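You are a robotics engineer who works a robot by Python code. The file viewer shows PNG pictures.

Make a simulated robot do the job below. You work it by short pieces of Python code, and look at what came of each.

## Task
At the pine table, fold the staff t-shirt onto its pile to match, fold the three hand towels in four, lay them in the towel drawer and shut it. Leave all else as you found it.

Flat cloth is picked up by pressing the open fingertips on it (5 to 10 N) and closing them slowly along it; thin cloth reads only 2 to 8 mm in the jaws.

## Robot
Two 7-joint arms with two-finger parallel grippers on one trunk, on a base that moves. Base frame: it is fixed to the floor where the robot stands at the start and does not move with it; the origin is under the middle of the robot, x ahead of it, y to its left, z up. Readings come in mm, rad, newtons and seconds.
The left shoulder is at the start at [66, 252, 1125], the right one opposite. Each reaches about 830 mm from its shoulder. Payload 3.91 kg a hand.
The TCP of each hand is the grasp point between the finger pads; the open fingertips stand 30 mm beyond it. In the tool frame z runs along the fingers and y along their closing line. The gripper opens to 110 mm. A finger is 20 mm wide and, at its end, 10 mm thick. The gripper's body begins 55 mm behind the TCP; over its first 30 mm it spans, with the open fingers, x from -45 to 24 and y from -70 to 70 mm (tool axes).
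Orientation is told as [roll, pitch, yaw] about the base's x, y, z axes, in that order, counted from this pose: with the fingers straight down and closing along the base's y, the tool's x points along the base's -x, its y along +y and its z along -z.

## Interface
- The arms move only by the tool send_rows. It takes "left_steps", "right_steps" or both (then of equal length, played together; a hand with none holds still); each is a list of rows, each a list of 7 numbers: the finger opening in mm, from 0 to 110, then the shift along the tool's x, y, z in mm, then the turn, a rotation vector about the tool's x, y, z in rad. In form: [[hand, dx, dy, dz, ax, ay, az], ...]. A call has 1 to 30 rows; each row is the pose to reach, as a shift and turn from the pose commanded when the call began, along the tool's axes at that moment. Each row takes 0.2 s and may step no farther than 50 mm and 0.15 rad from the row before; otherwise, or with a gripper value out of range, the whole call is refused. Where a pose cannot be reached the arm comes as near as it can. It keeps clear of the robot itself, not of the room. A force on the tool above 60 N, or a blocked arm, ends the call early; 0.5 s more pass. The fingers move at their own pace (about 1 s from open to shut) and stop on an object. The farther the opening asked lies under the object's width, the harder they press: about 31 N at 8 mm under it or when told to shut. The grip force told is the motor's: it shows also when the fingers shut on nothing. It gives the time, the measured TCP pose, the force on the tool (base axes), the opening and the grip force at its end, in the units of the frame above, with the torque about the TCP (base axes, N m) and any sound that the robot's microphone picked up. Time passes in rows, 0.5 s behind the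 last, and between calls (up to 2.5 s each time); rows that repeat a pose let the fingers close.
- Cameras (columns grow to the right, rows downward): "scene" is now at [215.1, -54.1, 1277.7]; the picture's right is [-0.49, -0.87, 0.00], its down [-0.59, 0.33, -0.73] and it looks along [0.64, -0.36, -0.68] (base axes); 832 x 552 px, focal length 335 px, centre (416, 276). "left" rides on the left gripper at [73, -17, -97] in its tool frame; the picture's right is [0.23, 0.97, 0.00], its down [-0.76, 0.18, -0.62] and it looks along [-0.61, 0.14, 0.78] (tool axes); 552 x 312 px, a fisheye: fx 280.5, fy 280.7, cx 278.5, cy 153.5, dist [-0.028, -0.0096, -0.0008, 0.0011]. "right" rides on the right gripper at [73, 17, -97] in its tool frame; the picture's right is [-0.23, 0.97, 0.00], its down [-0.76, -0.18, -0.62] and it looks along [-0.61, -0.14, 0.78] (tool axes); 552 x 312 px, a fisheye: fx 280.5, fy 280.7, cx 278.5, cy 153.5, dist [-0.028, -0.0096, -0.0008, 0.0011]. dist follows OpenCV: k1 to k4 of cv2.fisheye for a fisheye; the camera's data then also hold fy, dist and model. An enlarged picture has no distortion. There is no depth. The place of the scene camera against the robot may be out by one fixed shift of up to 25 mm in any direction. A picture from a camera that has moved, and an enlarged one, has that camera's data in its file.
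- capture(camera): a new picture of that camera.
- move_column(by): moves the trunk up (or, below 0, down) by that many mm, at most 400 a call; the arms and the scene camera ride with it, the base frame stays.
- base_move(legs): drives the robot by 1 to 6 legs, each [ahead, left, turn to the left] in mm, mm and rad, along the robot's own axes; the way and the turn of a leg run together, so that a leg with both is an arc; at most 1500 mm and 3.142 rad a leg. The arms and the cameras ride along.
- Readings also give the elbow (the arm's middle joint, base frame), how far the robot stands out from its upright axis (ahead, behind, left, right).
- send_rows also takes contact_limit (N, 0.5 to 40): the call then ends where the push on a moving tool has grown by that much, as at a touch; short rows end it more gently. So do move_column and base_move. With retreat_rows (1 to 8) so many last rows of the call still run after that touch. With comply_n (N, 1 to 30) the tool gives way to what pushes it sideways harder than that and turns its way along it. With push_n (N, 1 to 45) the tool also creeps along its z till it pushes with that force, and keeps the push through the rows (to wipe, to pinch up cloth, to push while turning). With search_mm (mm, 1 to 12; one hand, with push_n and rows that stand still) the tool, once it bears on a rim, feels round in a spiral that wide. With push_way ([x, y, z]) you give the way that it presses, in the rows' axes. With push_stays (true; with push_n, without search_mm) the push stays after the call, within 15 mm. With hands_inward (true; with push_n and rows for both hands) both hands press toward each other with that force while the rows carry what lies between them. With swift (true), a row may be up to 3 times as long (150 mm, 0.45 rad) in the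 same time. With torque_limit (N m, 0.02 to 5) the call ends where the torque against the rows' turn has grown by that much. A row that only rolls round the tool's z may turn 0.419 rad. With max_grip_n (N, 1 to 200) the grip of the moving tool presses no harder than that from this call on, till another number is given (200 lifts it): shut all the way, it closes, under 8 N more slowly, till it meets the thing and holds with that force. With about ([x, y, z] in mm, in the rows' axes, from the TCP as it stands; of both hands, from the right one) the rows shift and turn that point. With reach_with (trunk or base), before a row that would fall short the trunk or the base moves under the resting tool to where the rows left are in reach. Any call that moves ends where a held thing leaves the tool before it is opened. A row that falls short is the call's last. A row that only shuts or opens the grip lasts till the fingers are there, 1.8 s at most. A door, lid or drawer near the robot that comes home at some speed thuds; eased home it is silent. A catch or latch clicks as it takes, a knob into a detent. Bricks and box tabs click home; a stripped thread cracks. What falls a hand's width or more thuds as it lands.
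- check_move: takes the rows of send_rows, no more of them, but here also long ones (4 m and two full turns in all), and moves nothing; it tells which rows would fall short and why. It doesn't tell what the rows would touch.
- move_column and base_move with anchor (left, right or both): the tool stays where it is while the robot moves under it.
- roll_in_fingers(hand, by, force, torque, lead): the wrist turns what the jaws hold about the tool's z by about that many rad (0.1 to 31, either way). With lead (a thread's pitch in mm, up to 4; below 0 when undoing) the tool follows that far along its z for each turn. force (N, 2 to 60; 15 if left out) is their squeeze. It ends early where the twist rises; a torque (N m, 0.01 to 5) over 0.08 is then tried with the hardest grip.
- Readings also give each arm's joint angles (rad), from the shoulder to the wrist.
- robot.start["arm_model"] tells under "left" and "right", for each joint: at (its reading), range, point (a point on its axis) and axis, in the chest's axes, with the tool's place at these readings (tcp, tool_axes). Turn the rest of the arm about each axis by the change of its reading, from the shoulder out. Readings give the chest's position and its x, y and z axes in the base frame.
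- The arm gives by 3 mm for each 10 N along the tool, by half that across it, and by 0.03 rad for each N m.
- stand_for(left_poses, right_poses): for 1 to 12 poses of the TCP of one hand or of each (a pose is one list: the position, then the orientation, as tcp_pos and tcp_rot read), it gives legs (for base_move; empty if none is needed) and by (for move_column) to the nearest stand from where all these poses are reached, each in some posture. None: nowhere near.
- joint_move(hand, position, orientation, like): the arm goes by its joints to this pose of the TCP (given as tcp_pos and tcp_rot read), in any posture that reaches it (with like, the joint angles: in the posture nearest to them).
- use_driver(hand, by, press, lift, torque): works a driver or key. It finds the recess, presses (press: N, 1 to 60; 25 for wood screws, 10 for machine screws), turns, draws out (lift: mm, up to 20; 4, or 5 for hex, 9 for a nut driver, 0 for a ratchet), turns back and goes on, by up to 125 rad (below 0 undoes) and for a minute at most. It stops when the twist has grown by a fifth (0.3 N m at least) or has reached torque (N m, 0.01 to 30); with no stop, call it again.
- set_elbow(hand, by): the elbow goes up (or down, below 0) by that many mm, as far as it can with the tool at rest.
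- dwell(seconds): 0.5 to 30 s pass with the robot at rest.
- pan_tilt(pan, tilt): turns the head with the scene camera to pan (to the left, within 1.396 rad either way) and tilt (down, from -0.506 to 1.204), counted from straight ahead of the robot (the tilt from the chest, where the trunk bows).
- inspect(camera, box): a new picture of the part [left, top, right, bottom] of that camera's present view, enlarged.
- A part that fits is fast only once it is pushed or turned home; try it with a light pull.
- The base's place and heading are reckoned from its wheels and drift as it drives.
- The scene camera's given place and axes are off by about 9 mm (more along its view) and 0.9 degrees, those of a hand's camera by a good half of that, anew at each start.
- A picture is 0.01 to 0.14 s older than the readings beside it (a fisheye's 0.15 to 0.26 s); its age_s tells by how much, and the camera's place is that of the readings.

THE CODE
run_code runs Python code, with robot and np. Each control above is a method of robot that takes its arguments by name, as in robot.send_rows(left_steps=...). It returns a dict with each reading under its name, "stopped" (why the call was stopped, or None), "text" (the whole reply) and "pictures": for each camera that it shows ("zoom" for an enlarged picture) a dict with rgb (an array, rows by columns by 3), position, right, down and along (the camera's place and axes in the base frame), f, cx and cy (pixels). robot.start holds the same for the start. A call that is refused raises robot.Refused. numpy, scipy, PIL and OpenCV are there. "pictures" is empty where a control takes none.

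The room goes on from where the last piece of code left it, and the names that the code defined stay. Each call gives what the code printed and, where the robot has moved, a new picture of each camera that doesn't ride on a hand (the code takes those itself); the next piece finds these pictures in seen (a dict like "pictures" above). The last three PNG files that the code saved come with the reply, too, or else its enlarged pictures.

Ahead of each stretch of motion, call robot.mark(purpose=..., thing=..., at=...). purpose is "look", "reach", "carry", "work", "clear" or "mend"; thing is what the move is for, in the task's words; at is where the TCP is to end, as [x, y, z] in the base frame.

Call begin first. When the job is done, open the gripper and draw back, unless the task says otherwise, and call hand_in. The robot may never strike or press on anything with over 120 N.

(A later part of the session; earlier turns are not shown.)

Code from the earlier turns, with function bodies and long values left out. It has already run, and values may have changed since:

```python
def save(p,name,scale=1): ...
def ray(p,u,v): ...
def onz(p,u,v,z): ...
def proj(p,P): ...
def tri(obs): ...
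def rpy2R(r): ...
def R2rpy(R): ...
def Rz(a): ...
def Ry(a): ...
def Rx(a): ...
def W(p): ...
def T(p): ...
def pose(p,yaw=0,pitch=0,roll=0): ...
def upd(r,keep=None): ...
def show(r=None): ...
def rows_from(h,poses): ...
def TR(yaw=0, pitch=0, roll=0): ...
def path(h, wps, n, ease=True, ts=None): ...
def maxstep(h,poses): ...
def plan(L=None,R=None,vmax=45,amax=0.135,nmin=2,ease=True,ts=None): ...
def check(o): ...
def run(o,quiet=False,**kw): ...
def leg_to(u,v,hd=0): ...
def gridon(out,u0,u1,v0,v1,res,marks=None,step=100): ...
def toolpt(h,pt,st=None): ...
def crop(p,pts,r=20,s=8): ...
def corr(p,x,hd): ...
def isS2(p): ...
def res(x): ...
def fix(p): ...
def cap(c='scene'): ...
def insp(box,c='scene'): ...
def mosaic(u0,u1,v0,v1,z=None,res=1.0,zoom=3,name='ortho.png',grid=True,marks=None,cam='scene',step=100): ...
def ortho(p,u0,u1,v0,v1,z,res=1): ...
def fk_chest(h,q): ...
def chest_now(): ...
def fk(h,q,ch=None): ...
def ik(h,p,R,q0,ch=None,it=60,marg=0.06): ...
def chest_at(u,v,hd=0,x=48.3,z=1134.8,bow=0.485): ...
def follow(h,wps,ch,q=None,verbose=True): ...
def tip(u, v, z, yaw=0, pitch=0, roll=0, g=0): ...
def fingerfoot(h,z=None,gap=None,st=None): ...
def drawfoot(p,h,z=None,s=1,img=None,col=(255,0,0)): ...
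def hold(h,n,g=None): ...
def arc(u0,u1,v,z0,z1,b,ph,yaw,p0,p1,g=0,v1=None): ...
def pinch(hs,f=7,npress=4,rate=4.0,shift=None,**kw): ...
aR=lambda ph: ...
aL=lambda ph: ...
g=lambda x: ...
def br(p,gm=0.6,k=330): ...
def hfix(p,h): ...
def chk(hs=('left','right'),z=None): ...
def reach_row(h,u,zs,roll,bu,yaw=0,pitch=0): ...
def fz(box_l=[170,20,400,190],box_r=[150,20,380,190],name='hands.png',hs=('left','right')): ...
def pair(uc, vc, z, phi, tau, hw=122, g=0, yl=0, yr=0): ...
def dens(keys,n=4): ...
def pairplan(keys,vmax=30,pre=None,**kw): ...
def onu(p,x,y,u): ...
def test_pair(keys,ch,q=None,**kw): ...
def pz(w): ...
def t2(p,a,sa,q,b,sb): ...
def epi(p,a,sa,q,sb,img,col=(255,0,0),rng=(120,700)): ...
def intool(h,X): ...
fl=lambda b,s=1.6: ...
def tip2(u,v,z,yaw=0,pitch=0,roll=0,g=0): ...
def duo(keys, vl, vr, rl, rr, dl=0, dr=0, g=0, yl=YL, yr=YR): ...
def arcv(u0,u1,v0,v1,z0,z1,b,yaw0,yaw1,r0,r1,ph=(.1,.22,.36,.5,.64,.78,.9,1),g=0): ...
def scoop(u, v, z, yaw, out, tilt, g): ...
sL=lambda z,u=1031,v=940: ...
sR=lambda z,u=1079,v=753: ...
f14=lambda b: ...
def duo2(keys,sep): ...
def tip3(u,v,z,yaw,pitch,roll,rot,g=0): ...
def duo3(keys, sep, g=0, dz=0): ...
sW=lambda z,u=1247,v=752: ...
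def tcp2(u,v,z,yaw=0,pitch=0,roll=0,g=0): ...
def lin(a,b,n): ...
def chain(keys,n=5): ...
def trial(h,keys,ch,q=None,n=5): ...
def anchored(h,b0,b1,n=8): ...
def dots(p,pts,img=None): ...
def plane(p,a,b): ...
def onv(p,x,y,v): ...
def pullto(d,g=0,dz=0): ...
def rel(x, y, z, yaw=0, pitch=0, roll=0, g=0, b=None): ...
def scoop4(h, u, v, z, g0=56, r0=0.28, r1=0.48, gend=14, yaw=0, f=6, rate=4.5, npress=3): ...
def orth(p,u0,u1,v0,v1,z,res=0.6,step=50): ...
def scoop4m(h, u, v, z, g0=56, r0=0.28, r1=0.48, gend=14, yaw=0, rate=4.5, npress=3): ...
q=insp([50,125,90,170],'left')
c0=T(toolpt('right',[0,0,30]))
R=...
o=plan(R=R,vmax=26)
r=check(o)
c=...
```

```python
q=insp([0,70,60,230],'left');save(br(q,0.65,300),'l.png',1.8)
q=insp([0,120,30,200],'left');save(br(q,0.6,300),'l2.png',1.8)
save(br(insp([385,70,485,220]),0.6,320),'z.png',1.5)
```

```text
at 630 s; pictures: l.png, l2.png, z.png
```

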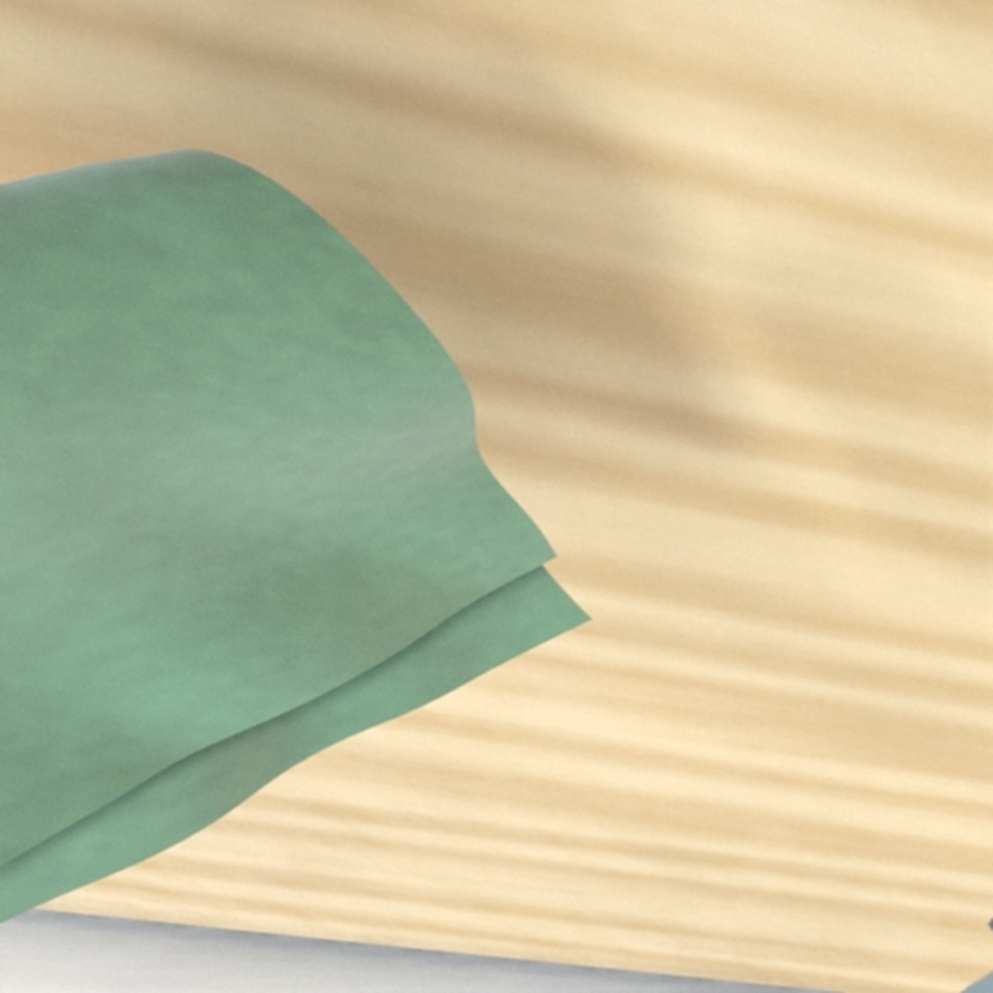

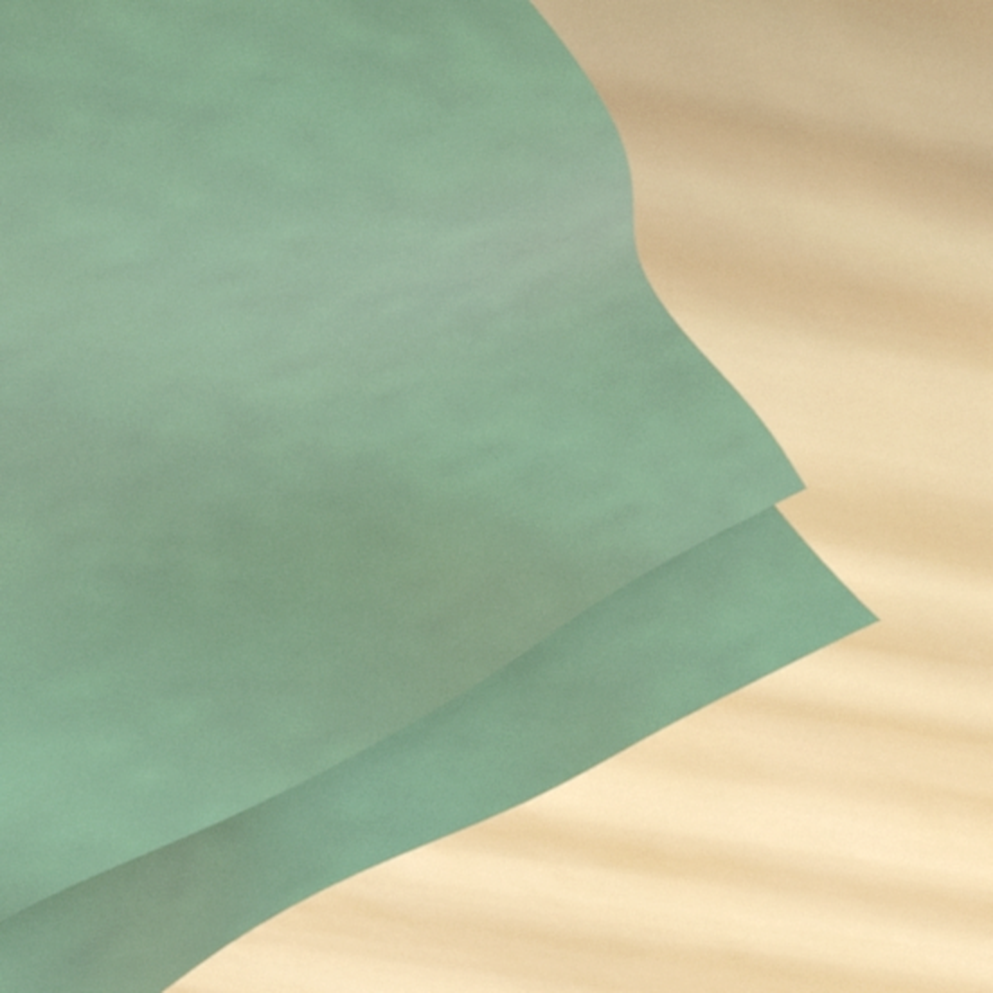

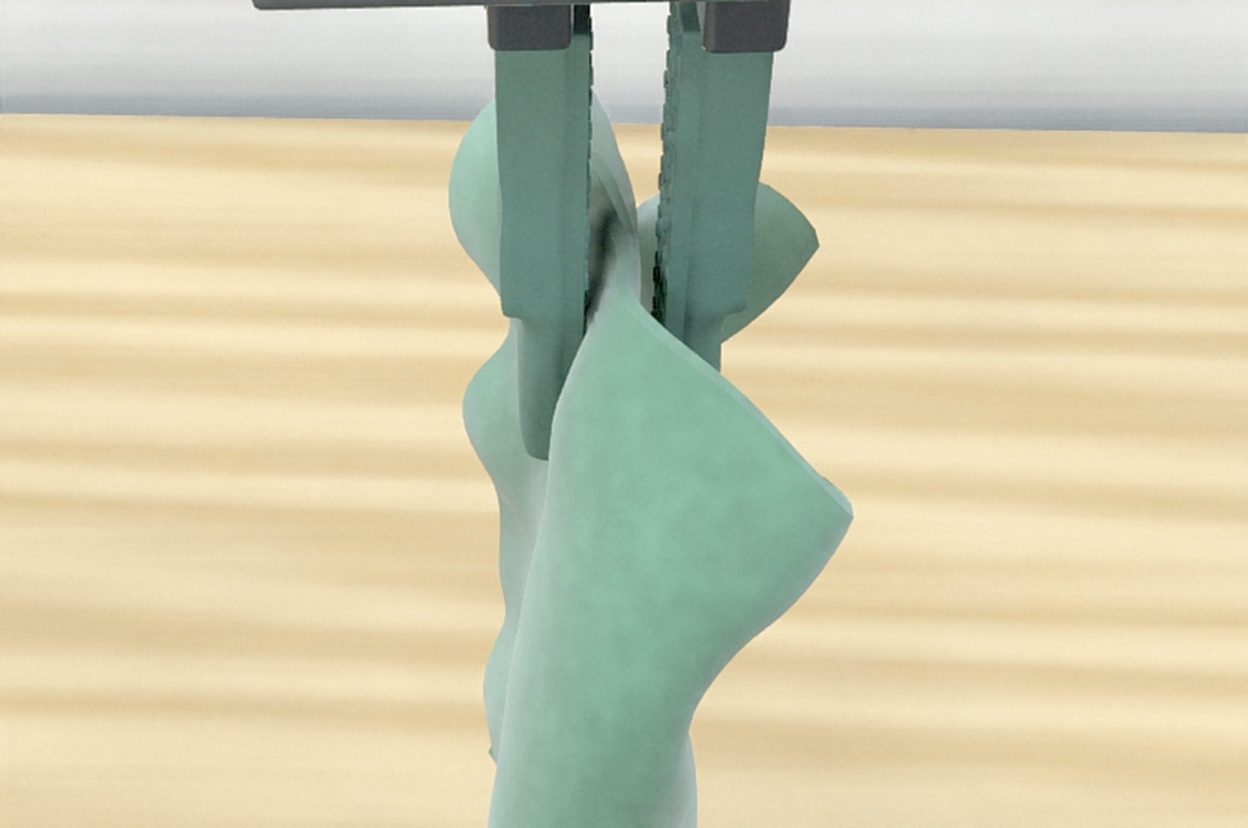

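```python
c1=T(toolpt('right',[0,0,30]))
R=[tip3(950,235,1055,0,0,0,-0.95)]
o=plan(R=R,vmax=26)
r=check(o)
if 'every row' in r['text']:
    robot.mark(purpose='look',thing='green hand towel',at=[float(x) for x in R[-1][0]])
    run(o)
    c=proj(cap(),toolpt('right',[0,0,110]))[0]
    save(br(insp([c[0]-140,c[1]-95,c[0]+140,c[1]+92]),0.6,320),'z.png',1.5)
    save(br(insp([0,70,70,230],'left'),0.65,300),'l.png',1.5)
```

```text
10 rows: every row is in reach
t 632.6 stopped None sound []
left T [ 825.9  636.2 1000.4] rpy [ 0.003 -0.002 -0.006] F [-0.1 -0.1  0.4] gap 29.2 gf 0.0 elb [ 592.  833. 1146.] q [ 2.36  1.46 -1.68  2.24  1.71 -1.7   0.8 ]
right T [ 951.1  234.4 1082.1] rpy [-0.005  0.005 -0.949] F [-1.1  0.2 -0.6] gap 12.4 gf 27.4 elb [ 812.  -41. 1282.] q [ 2.55  0.21 -1.82  1.48  2.08 -1.49  2.13]
base T [456. 256.] hd -0.015 chest [ 504.  255. 1138.] bow 0.479 out [550.0, 290.0, 650.0, 360.0] travel [-393.0, 121.0]
at 633 s; pictures: scene, z.png, l.png
```

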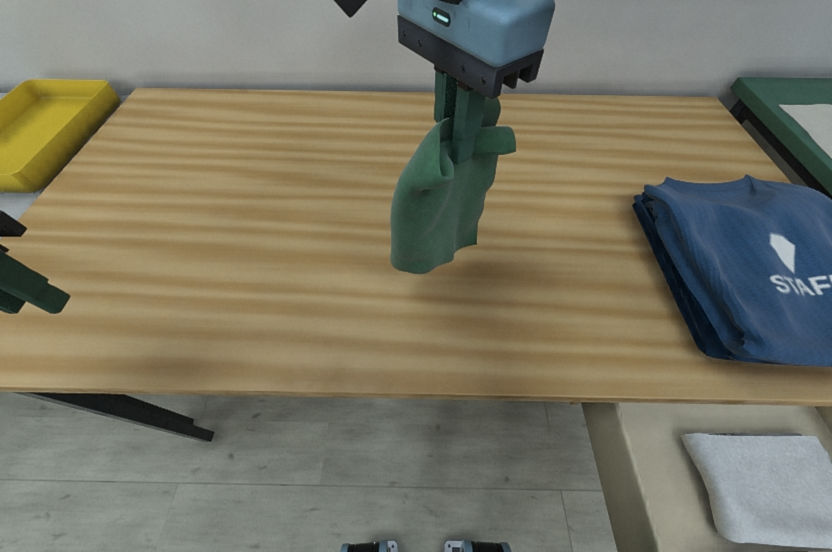

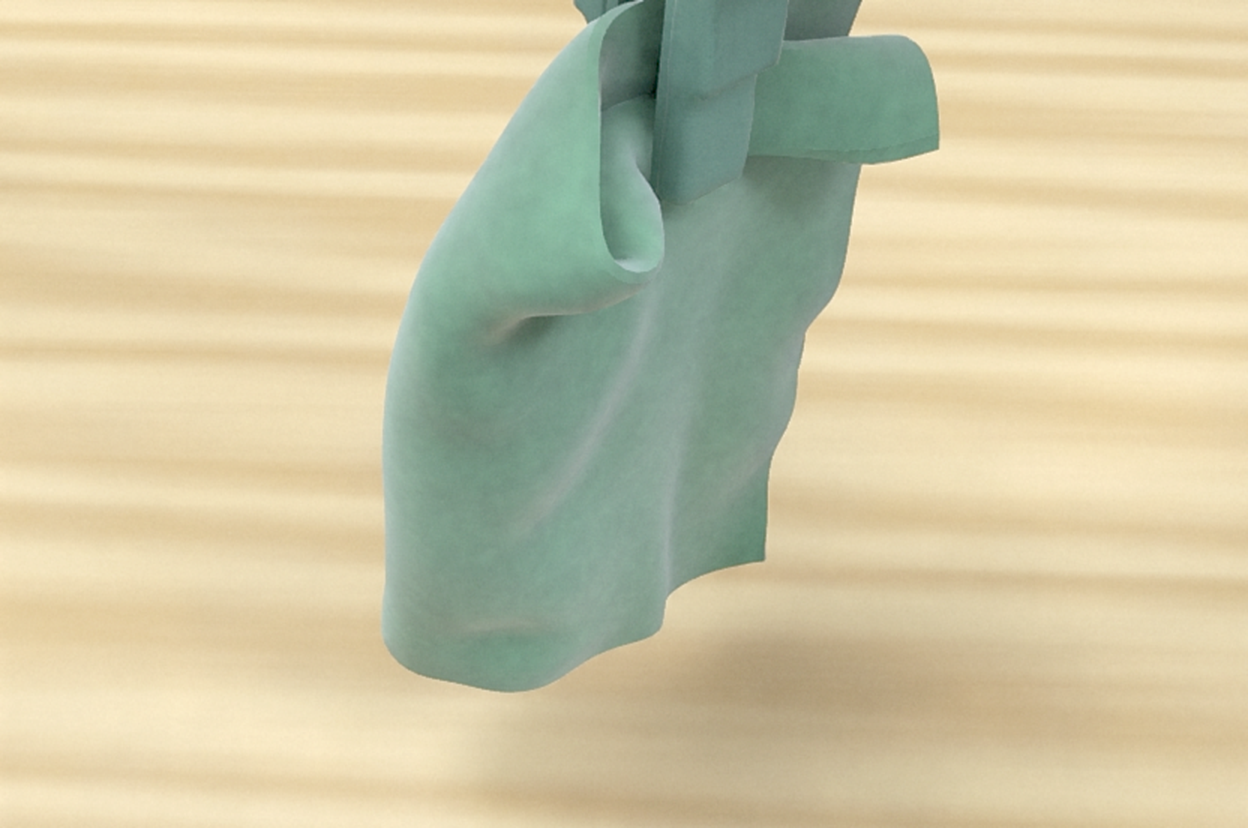

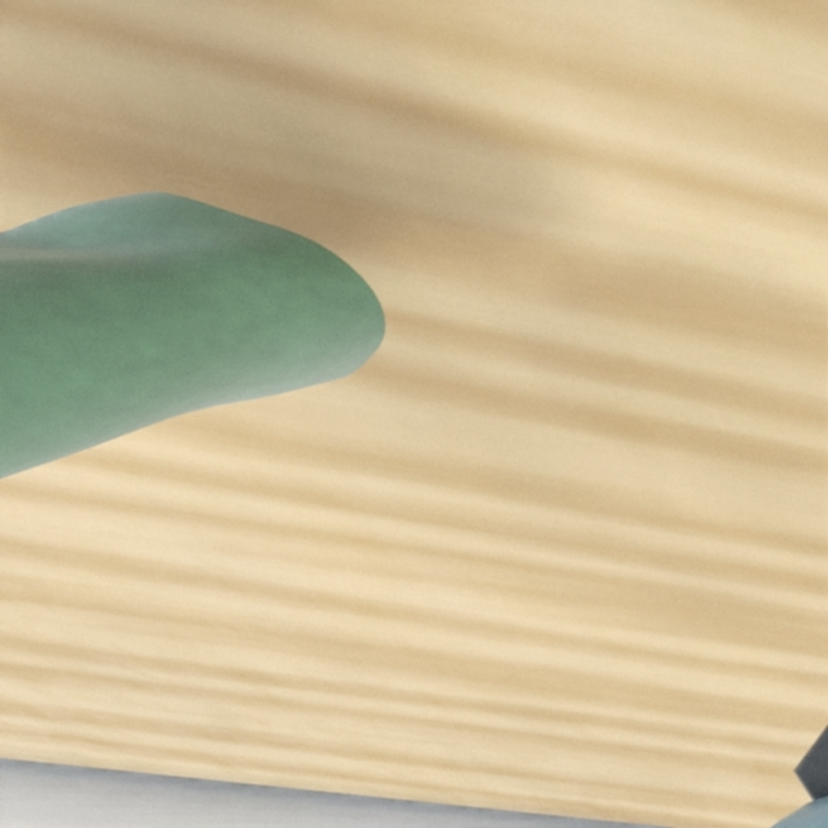

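```python
robot.mark(purpose='carry',thing='green hand towel',at=[float(x) for x in tip(684,-185,712)[0]])
r=robot.base_move(legs=[leg_to(442,270,-0.72)]);upd(r);show(r)
R=[tip3(700,-200,1030,0,0,-0.05,-0.75),tip3(680,-335,975,0,0,-0.12,-0.05),tip3(680,-342,905,0,0,-0.18,-0.02)]
o=plan(R=R,vmax=32)
r=check(o)
if 'every row' in r['text']:
    run(o)
    c=proj(cap(),toolpt('right',[0,0,130]))[0]
    pS=insp([c[0]-130,c[1]-75,c[0]+110,c[1]+85]);pH=hfix(insp([110,0,440,240],'right'),'right')
    save(np.hstack([br(pH,0.8,270),br(pS,0.7,290)[:552]]),'z.png')
```

```text
t 635.6 stopped None sound []
left T [ 970.2  319.5 1000. ] rpy [ 0.003 -0.002 -0.711] F [-0.3 -0.   0.4] gap 29.2 gf 0.1 elb [ 921.  621. 1146.] q [ 2.36  1.46 -1.68  2.24  1.71 -1.7   0.8 ]
right T [ 804.9  -67.1 1083. ] rpy [-0.005  0.005 -1.654] F [-0.7  0.8 -0.7] gap 12.0 gf 26.5 elb [ 521. -187. 1282.] q [ 2.55  0.2  -1.82  1.48  2.08 -1.5   2.13]
base T [445. 270.] hd -0.719 chest [ 477.  238. 1138.] bow 0.479 out [550.0, 290.0, 650.0, 360.0] travel [-393.0, 122.0]
18 rows: every row is in reach
t 640.3 stopped None sound []
left T [ 970.1  319.3 1000.3] rpy [ 0.003 -0.002 -0.711] F [-0.1  0.2  0.2] gap 29.2 gf 0.0 elb [ 921.  620. 1147.] q [ 2.36  1.46 -1.68  2.24  1.71 -1.7   0.8 ]
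right T [ 679.7 -336.5  934. ] rpy [-0.176  0.    -0.02 ] F [-0.4  1.3 -1.1] gap 12.0 gf 26.4 elb [ 376. -291. 1173.] q [ 2.26  0.78 -1.9   1.59  1.54 -1.4   0.11]
base T [445. 270.] hd -0.719 chest [ 477.  238. 1139.] bow 0.478 out [620.0, 290.0, 650.0, 540.0] travel [-393.0, 122.0]
at 642 s; pictures: scene, z.png
```

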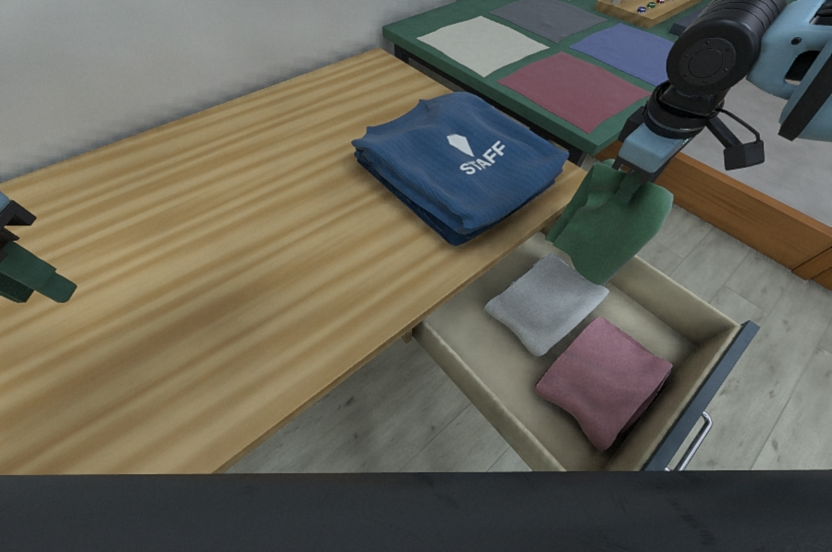

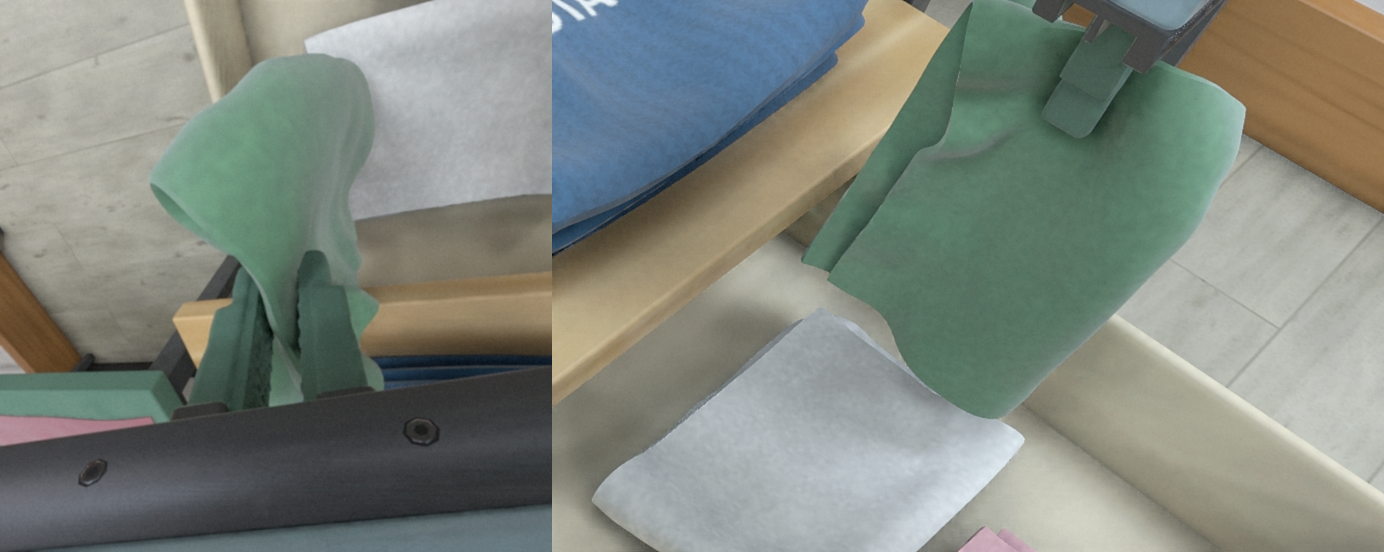

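```python
print('tip',onv(pS,520,135,-340).round())
for v in(-340,-355):print(v,[onv(pS,x,y,v).round() for x,y in[(440,418),(340,335),(276,278),(252,263)]])
print('white',[T(onz(pS,x,y,700)).round() for x,y in[(270,310),(472,438),(42,500)]])
print('hand: white',[T(onz(pH,x,y,697)).round() for x,y in[(305,40),(360,220)]],'green bottom',[T(onz(pH,x,y,z)).round() for x,y,z in[(350,62,730),(372,120,730),(378,305,745)]])
```

```text
tip [ 686. -340.  902.]
-340 [array([ 634., -340.,  727.]), array([ 702., -340.,  734.]), array([ 749., -340.,  741.]), array([ 766., -340.,  740.])]
-355 [array([ 634., -355.,  710.]), array([ 705., -355.,  718.]), array([ 753., -355.,  725.]), array([ 771., -355.,  724.])]
white [array([ 747., -355.,  700.]), array([ 615., -366.,  700.]), array([ 750., -150.,  700.])]
hand: white [array([ 603., -342.,  697.]), array([ 744., -319.,  697.])] green bottom [array([ 623., -311.,  730.]), array([ 659., -301.,  730.]), array([ 810., -309.,  745.])]
at 642 s; pictures: none, as the robot has not moved
```

```python
R=[tip3(666,-350,876,0,0,-0.24,-0.02),tip3(667,-294,815,0,0,-0.38,-0.02),tip3(668,-228,755,0,0,-0.5,-0.02),tip3(669,-192,728,0,0,-0.55,-0.02)]
o=plan(R=R,vmax=22)
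r=check(o)
if 'every row' in r['text']:
    run(o)
    c=proj(cap(),toolpt('right',[0,0,60]))[0]
    save(np.hstack([br(insp([70,0,440,260],'right'),0.8,270),br(insp([c[0]-110,c[1]-90,c[0]+130,c[1]+70]),0.7,290)[:552]]),'z.png')
```

```text
17 rows: every row is in reach
t 645.6 stopped None sound []
left T [ 970.2  319.2 1000.1] rpy [ 0.003 -0.002 -0.711] F [-0.2  0.   0.4] gap 29.2 gf 0.0 elb [ 921.  620. 1146.] q [ 2.36  1.46 -1.68  2.24  1.72 -1.7   0.8 ]
right T [ 669.2 -176.   753.6] rpy [-0.55   0.    -0.024] F [-0.1  0.1 -0.2] gap 12.0 gf 25.5 elb [ 477. -256. 1076.] q [ 1.93  0.44 -2.12  1.9   0.9  -1.5   0.98]
base T [444. 271.] hd -0.719 chest [ 477.  238. 1138.] bow 0.48 out [490.0, 290.0, 650.0, 440.0] travel [-393.0, 122.0]
at 648 s; pictures: scene, z.png
```

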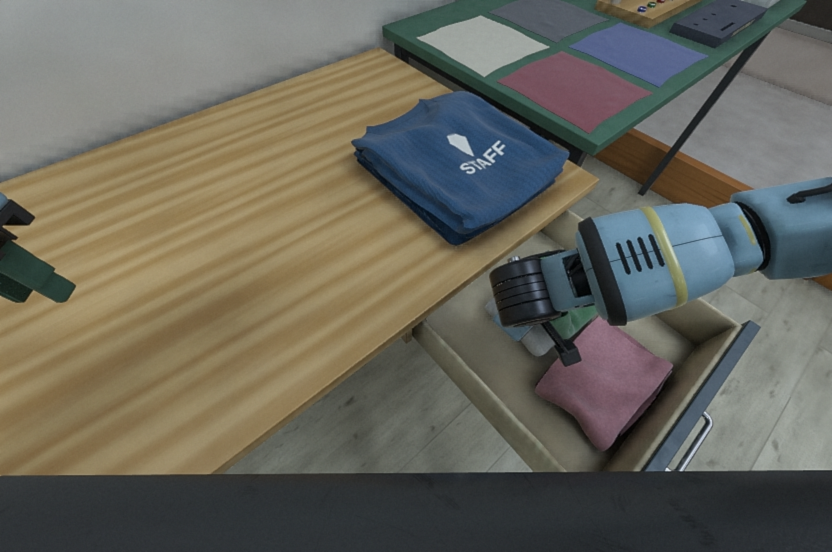

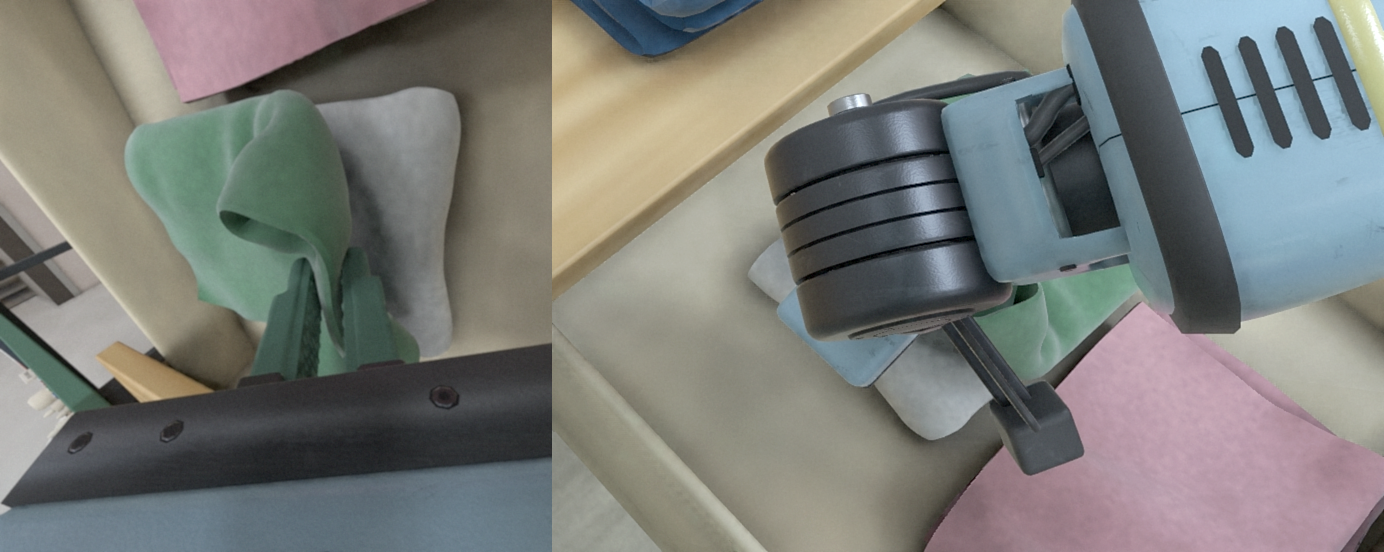

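```python
R=[tip3(670,-181,722,0,0,-0.68,-0.02),tip3(671,-174,716,0,0,-0.78,-0.02)]
o=plan(R=R,vmax=10,amax=0.06)
r=check(o)
if 'every row' in r['text']:
    r=run(o,contact_limit=4)
    c=proj(cap(),toolpt('right',[0,0,60]))[0]
    save(np.hstack([br(insp([70,0,440,260],'right'),0.8,270),br(insp([c[0]-130,c[1]-90,c[0]+110,c[1]+70]),0.7,290)[:552]]),'z.png')
```

```text
5 rows: every row is in reach
t 652.5 stopped None sound []
left T [ 970.1  319.2 1000.1] rpy [ 0.005 -0.002 -0.711] F [-0.2  0.2  0.3] gap 29.2 gf 0.0 elb [ 921.  620. 1146.] q [ 2.36  1.46 -1.68  2.24  1.71 -1.7   0.8 ]
right T [ 671.2 -152.9  737.1] rpy [-0.775 -0.002 -0.02 ] F [-0.4 -0.6  0.2] gap 12.0 gf 25.8 elb [ 522. -221. 1051.] q [ 1.86  0.27 -2.2   1.84  0.8  -1.69  1.14]
base T [444. 271.] hd -0.719 chest [ 477.  238. 1138.] bow 0.479 out [480.0, 290.0, 650.0, 380.0] travel [-393.0, 122.0]
at 653 s; pictures: scene, z.png
```

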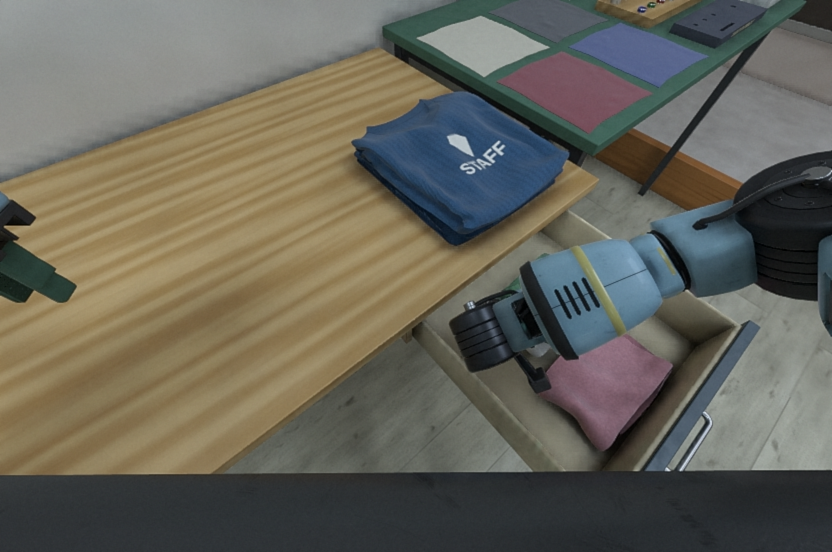

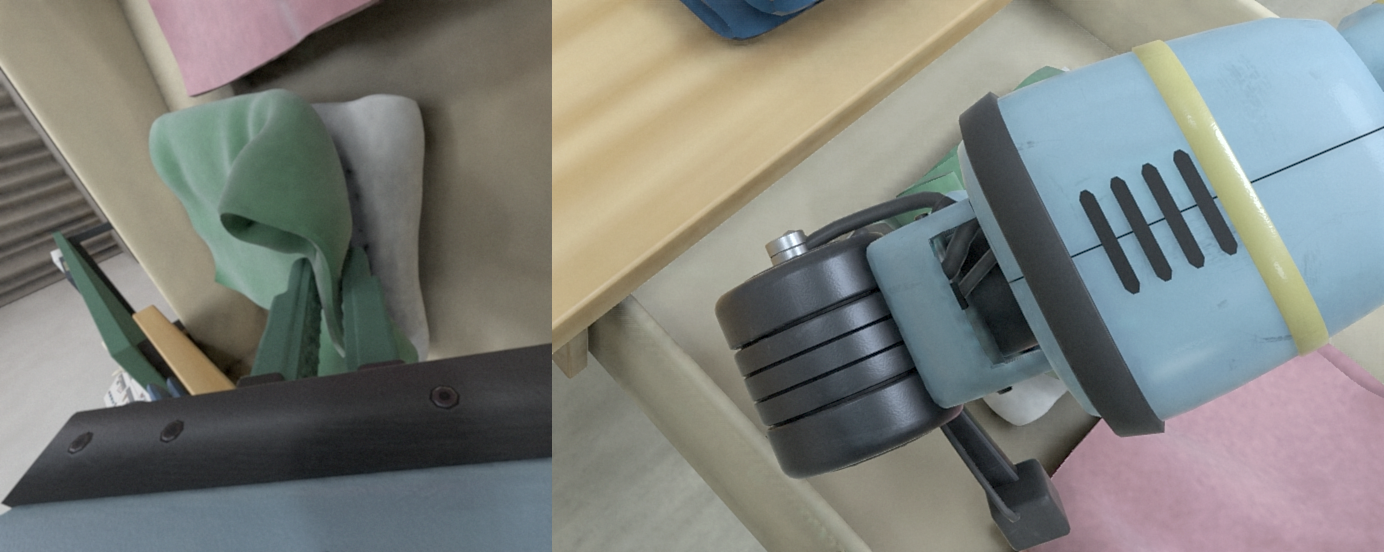

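```python
c0=T(toolpt('right',[0,0,30]));print(c0.round(1))
R=[tip3(c0[0],c0[1]-3,c0[2]+6,0,0,-0.76,-0.02,26),tip3(c0[0],c0[1]+14,c0[2]+7,0,0,-0.66,-0.02,28),tip3(c0[0],c0[1]+46,c0[2]+16,0,0,-0.45,-0.02,28),tip3(c0[0]-3,c0[1]+58,c0[2]+50,0,0,-0.3,-0.02,28),tip3(625,-150,845,0,0,-0.1,0.25,30),tip3(500,-260,880,0,0,0,0.7,30)]
o=plan(R=R,vmax=34,ts=np.array([3,4.7,7.5,9.5,13,18.]),ease=False,nmin=18)
r=check(o)
if 'every row' in r['text']:
    robot.mark(purpose='clear',thing='green hand towel',at=[float(x) for x in R[-1][0]])
    run(o)
    save(br(insp([460,215,690,400]),0.65,300),'z.png',1.5)
    prd=hfix(cap('right'),'right');save(br(prd,0.8,280),'r.png',2)
    mosaic(420,800,-420,-40,z=715,res=0.45,step=50,name='drawer.png',zoom=4)
```

```text
[ 670.9 -173.9  715.7]
23 rows: every row is in reach
t 657.7 stopped None sound []
left T [ 970.5  319.4 1000. ] rpy [ 0.003 -0.002 -0.711] F [-0.3 -0.   0.3] gap 29.2 gf 0.0 elb [ 921.  620. 1143.] q [ 2.37  1.46 -1.68  2.24  1.72 -1.71  0.8 ]
right T [ 499.8 -260.1  910.3] rpy [0.    0.002 0.696] F [-0.4  0.6 -0.1] gap 29.2 gf 0.1 elb [ 193. -270. 1139.] q [ 2.28  1.34 -1.9   2.2   1.54 -1.45 -0.56]
base T [445. 271.] hd -0.719 chest [ 478.  238. 1135.] bow 0.484 out [450.0, 300.0, 650.0, 640.0] travel [-393.0, 122.0]
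at 658 s; pictures: scene, z.png, r.png, drawer.png
```

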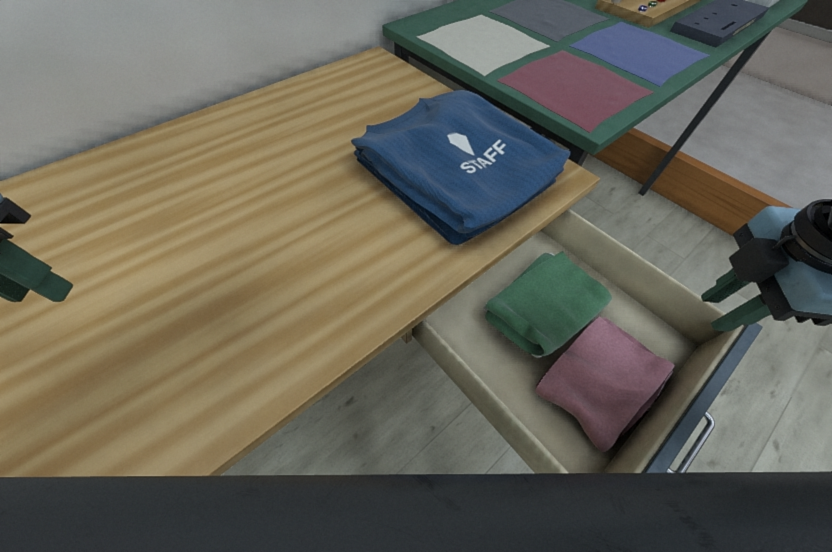

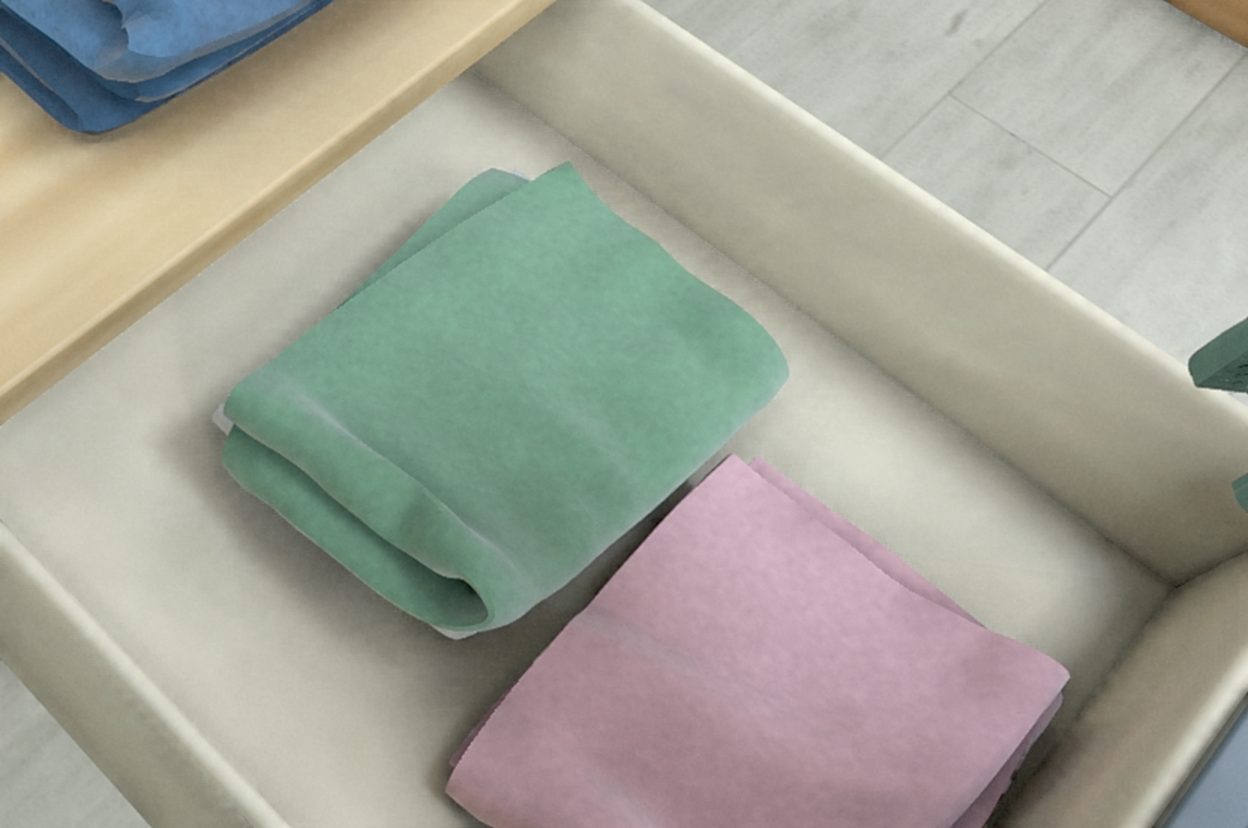

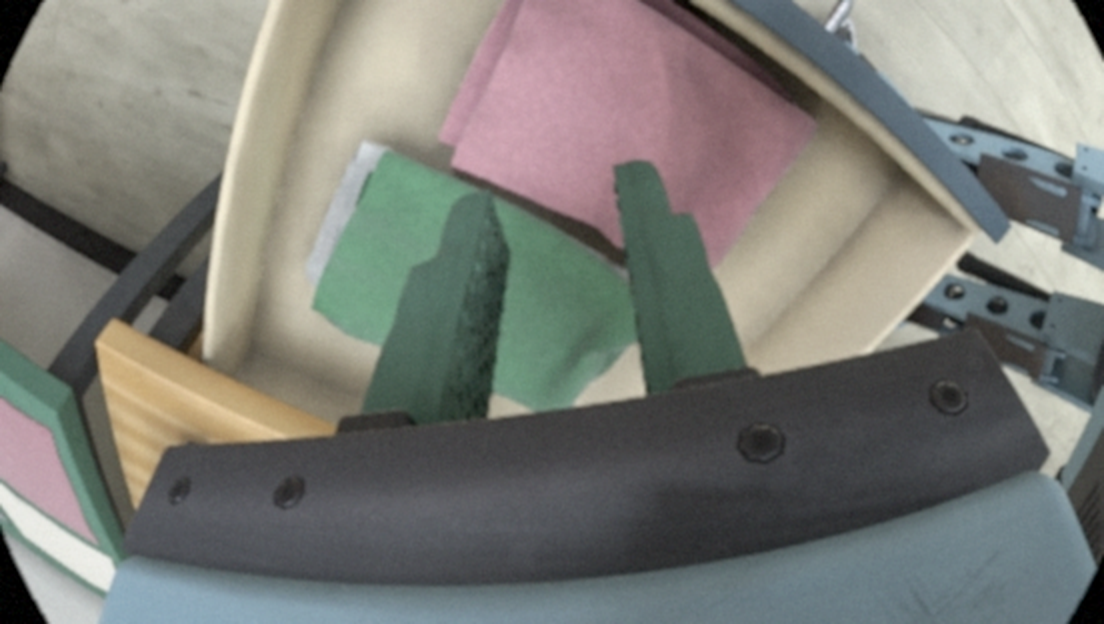

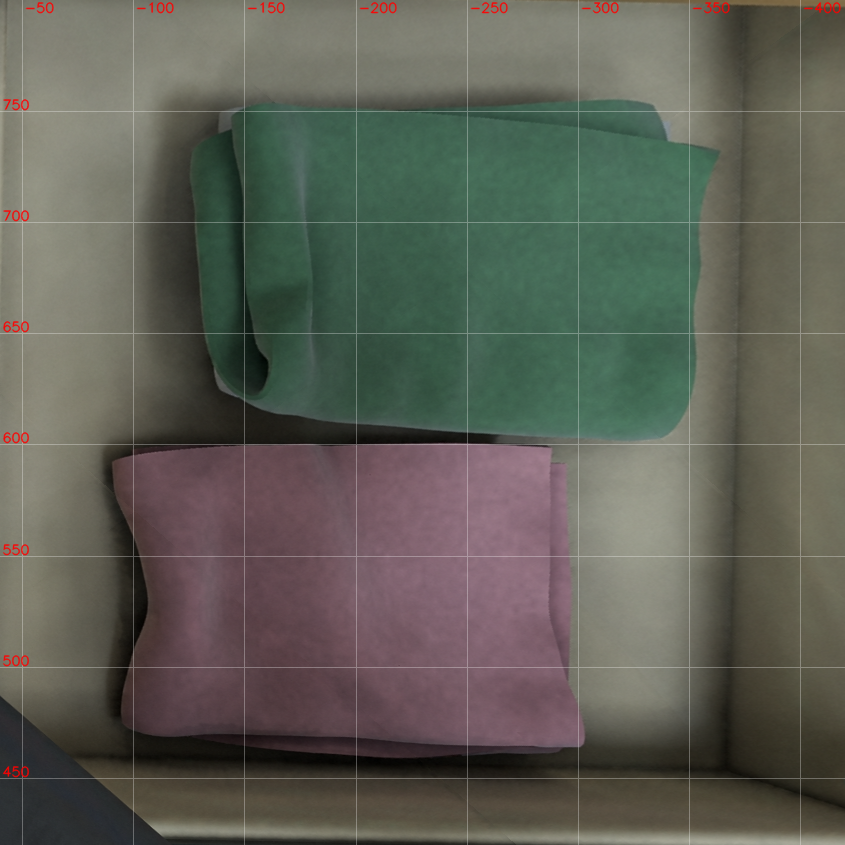

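```python
a1=insp([475,280,575,365]);b1=hfix(insp([230,120,340,215],'right'),'right')
save(np.hstack([br(a1,0.6,320),br(b1,0.7,290)]),'z.png',1.2)
pL=hfix(cap('left'),'left');cL=proj(pL,W([690,-150,725]))[0];print(cL,T(pL['position']).round(),T(a1['position']).round(),T(b1['position']).round())
save(br(pL,0.8,280),'l.png',2)
```

```text
[10.57953757 59.66968313] [ 899.  352. 1095.] [ 615.  149. 1264.] [ 435. -292. 1010.]
at 658 s; pictures: z.png, l.png
```

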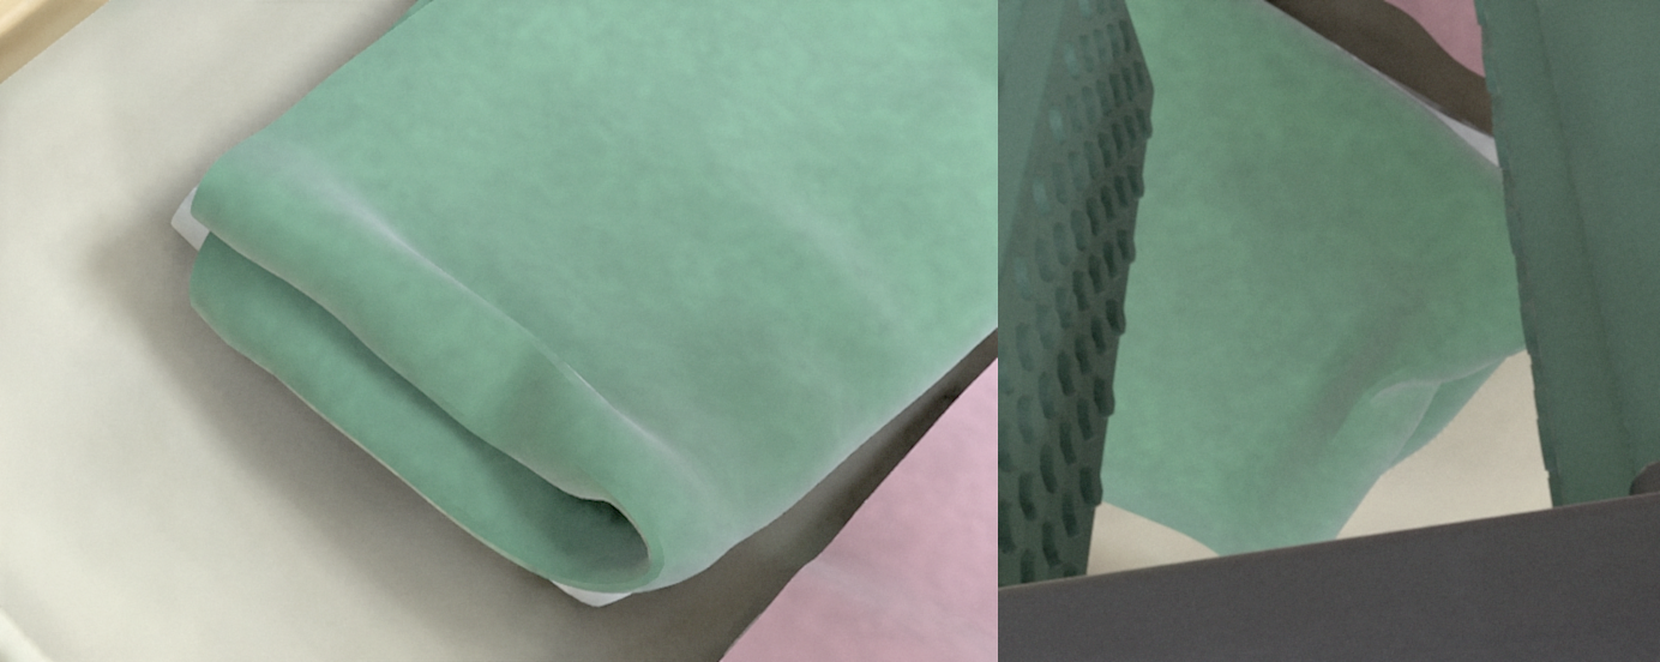

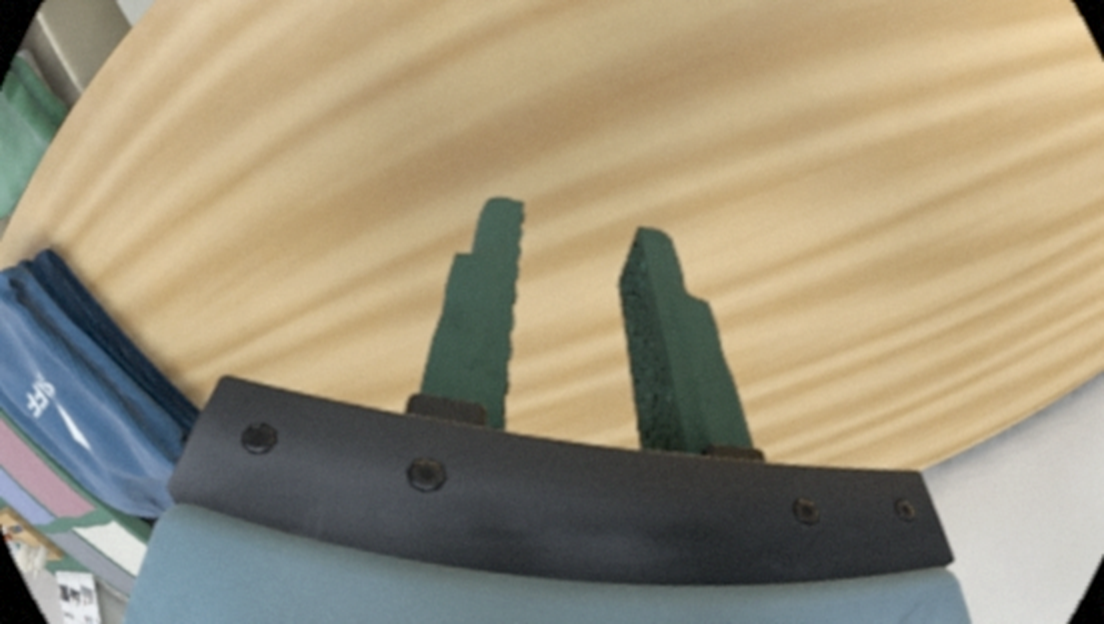

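```python
print('peak',t2(a1,(565,365),1.2,b1,(377,392),1.2))
print('ring top',t2(a1,(605,500),1.2,b1,(445,382),1.2))
l1=hfix(insp([0,20,45,90],'left'),'left');save(br(l1,0.6,320),'l.png',2)
for v in(-150,-160,-170):print(v,onv(a1,565/1.2,365/1.2,v).round(),onv(b1,377/1.2,392/1.2,v).round())
pA=insp([395,295,465,365]);save(br(pA,0.7,300),'z.png')
```

```text
peak (array([ 660., -160.,  744.]), np.float64(3.0))
ring top (array([ 641., -146.,  745.]), np.float64(4.6))
-150 [ 661. -150.  765.] [ 672. -150.  725.]
-160 [ 662. -160.  748.] [ 656. -160.  745.]
-170 [ 664. -170.  731.] [ 639. -170.  765.]
at 658 s; pictures: l.png, z.png
```

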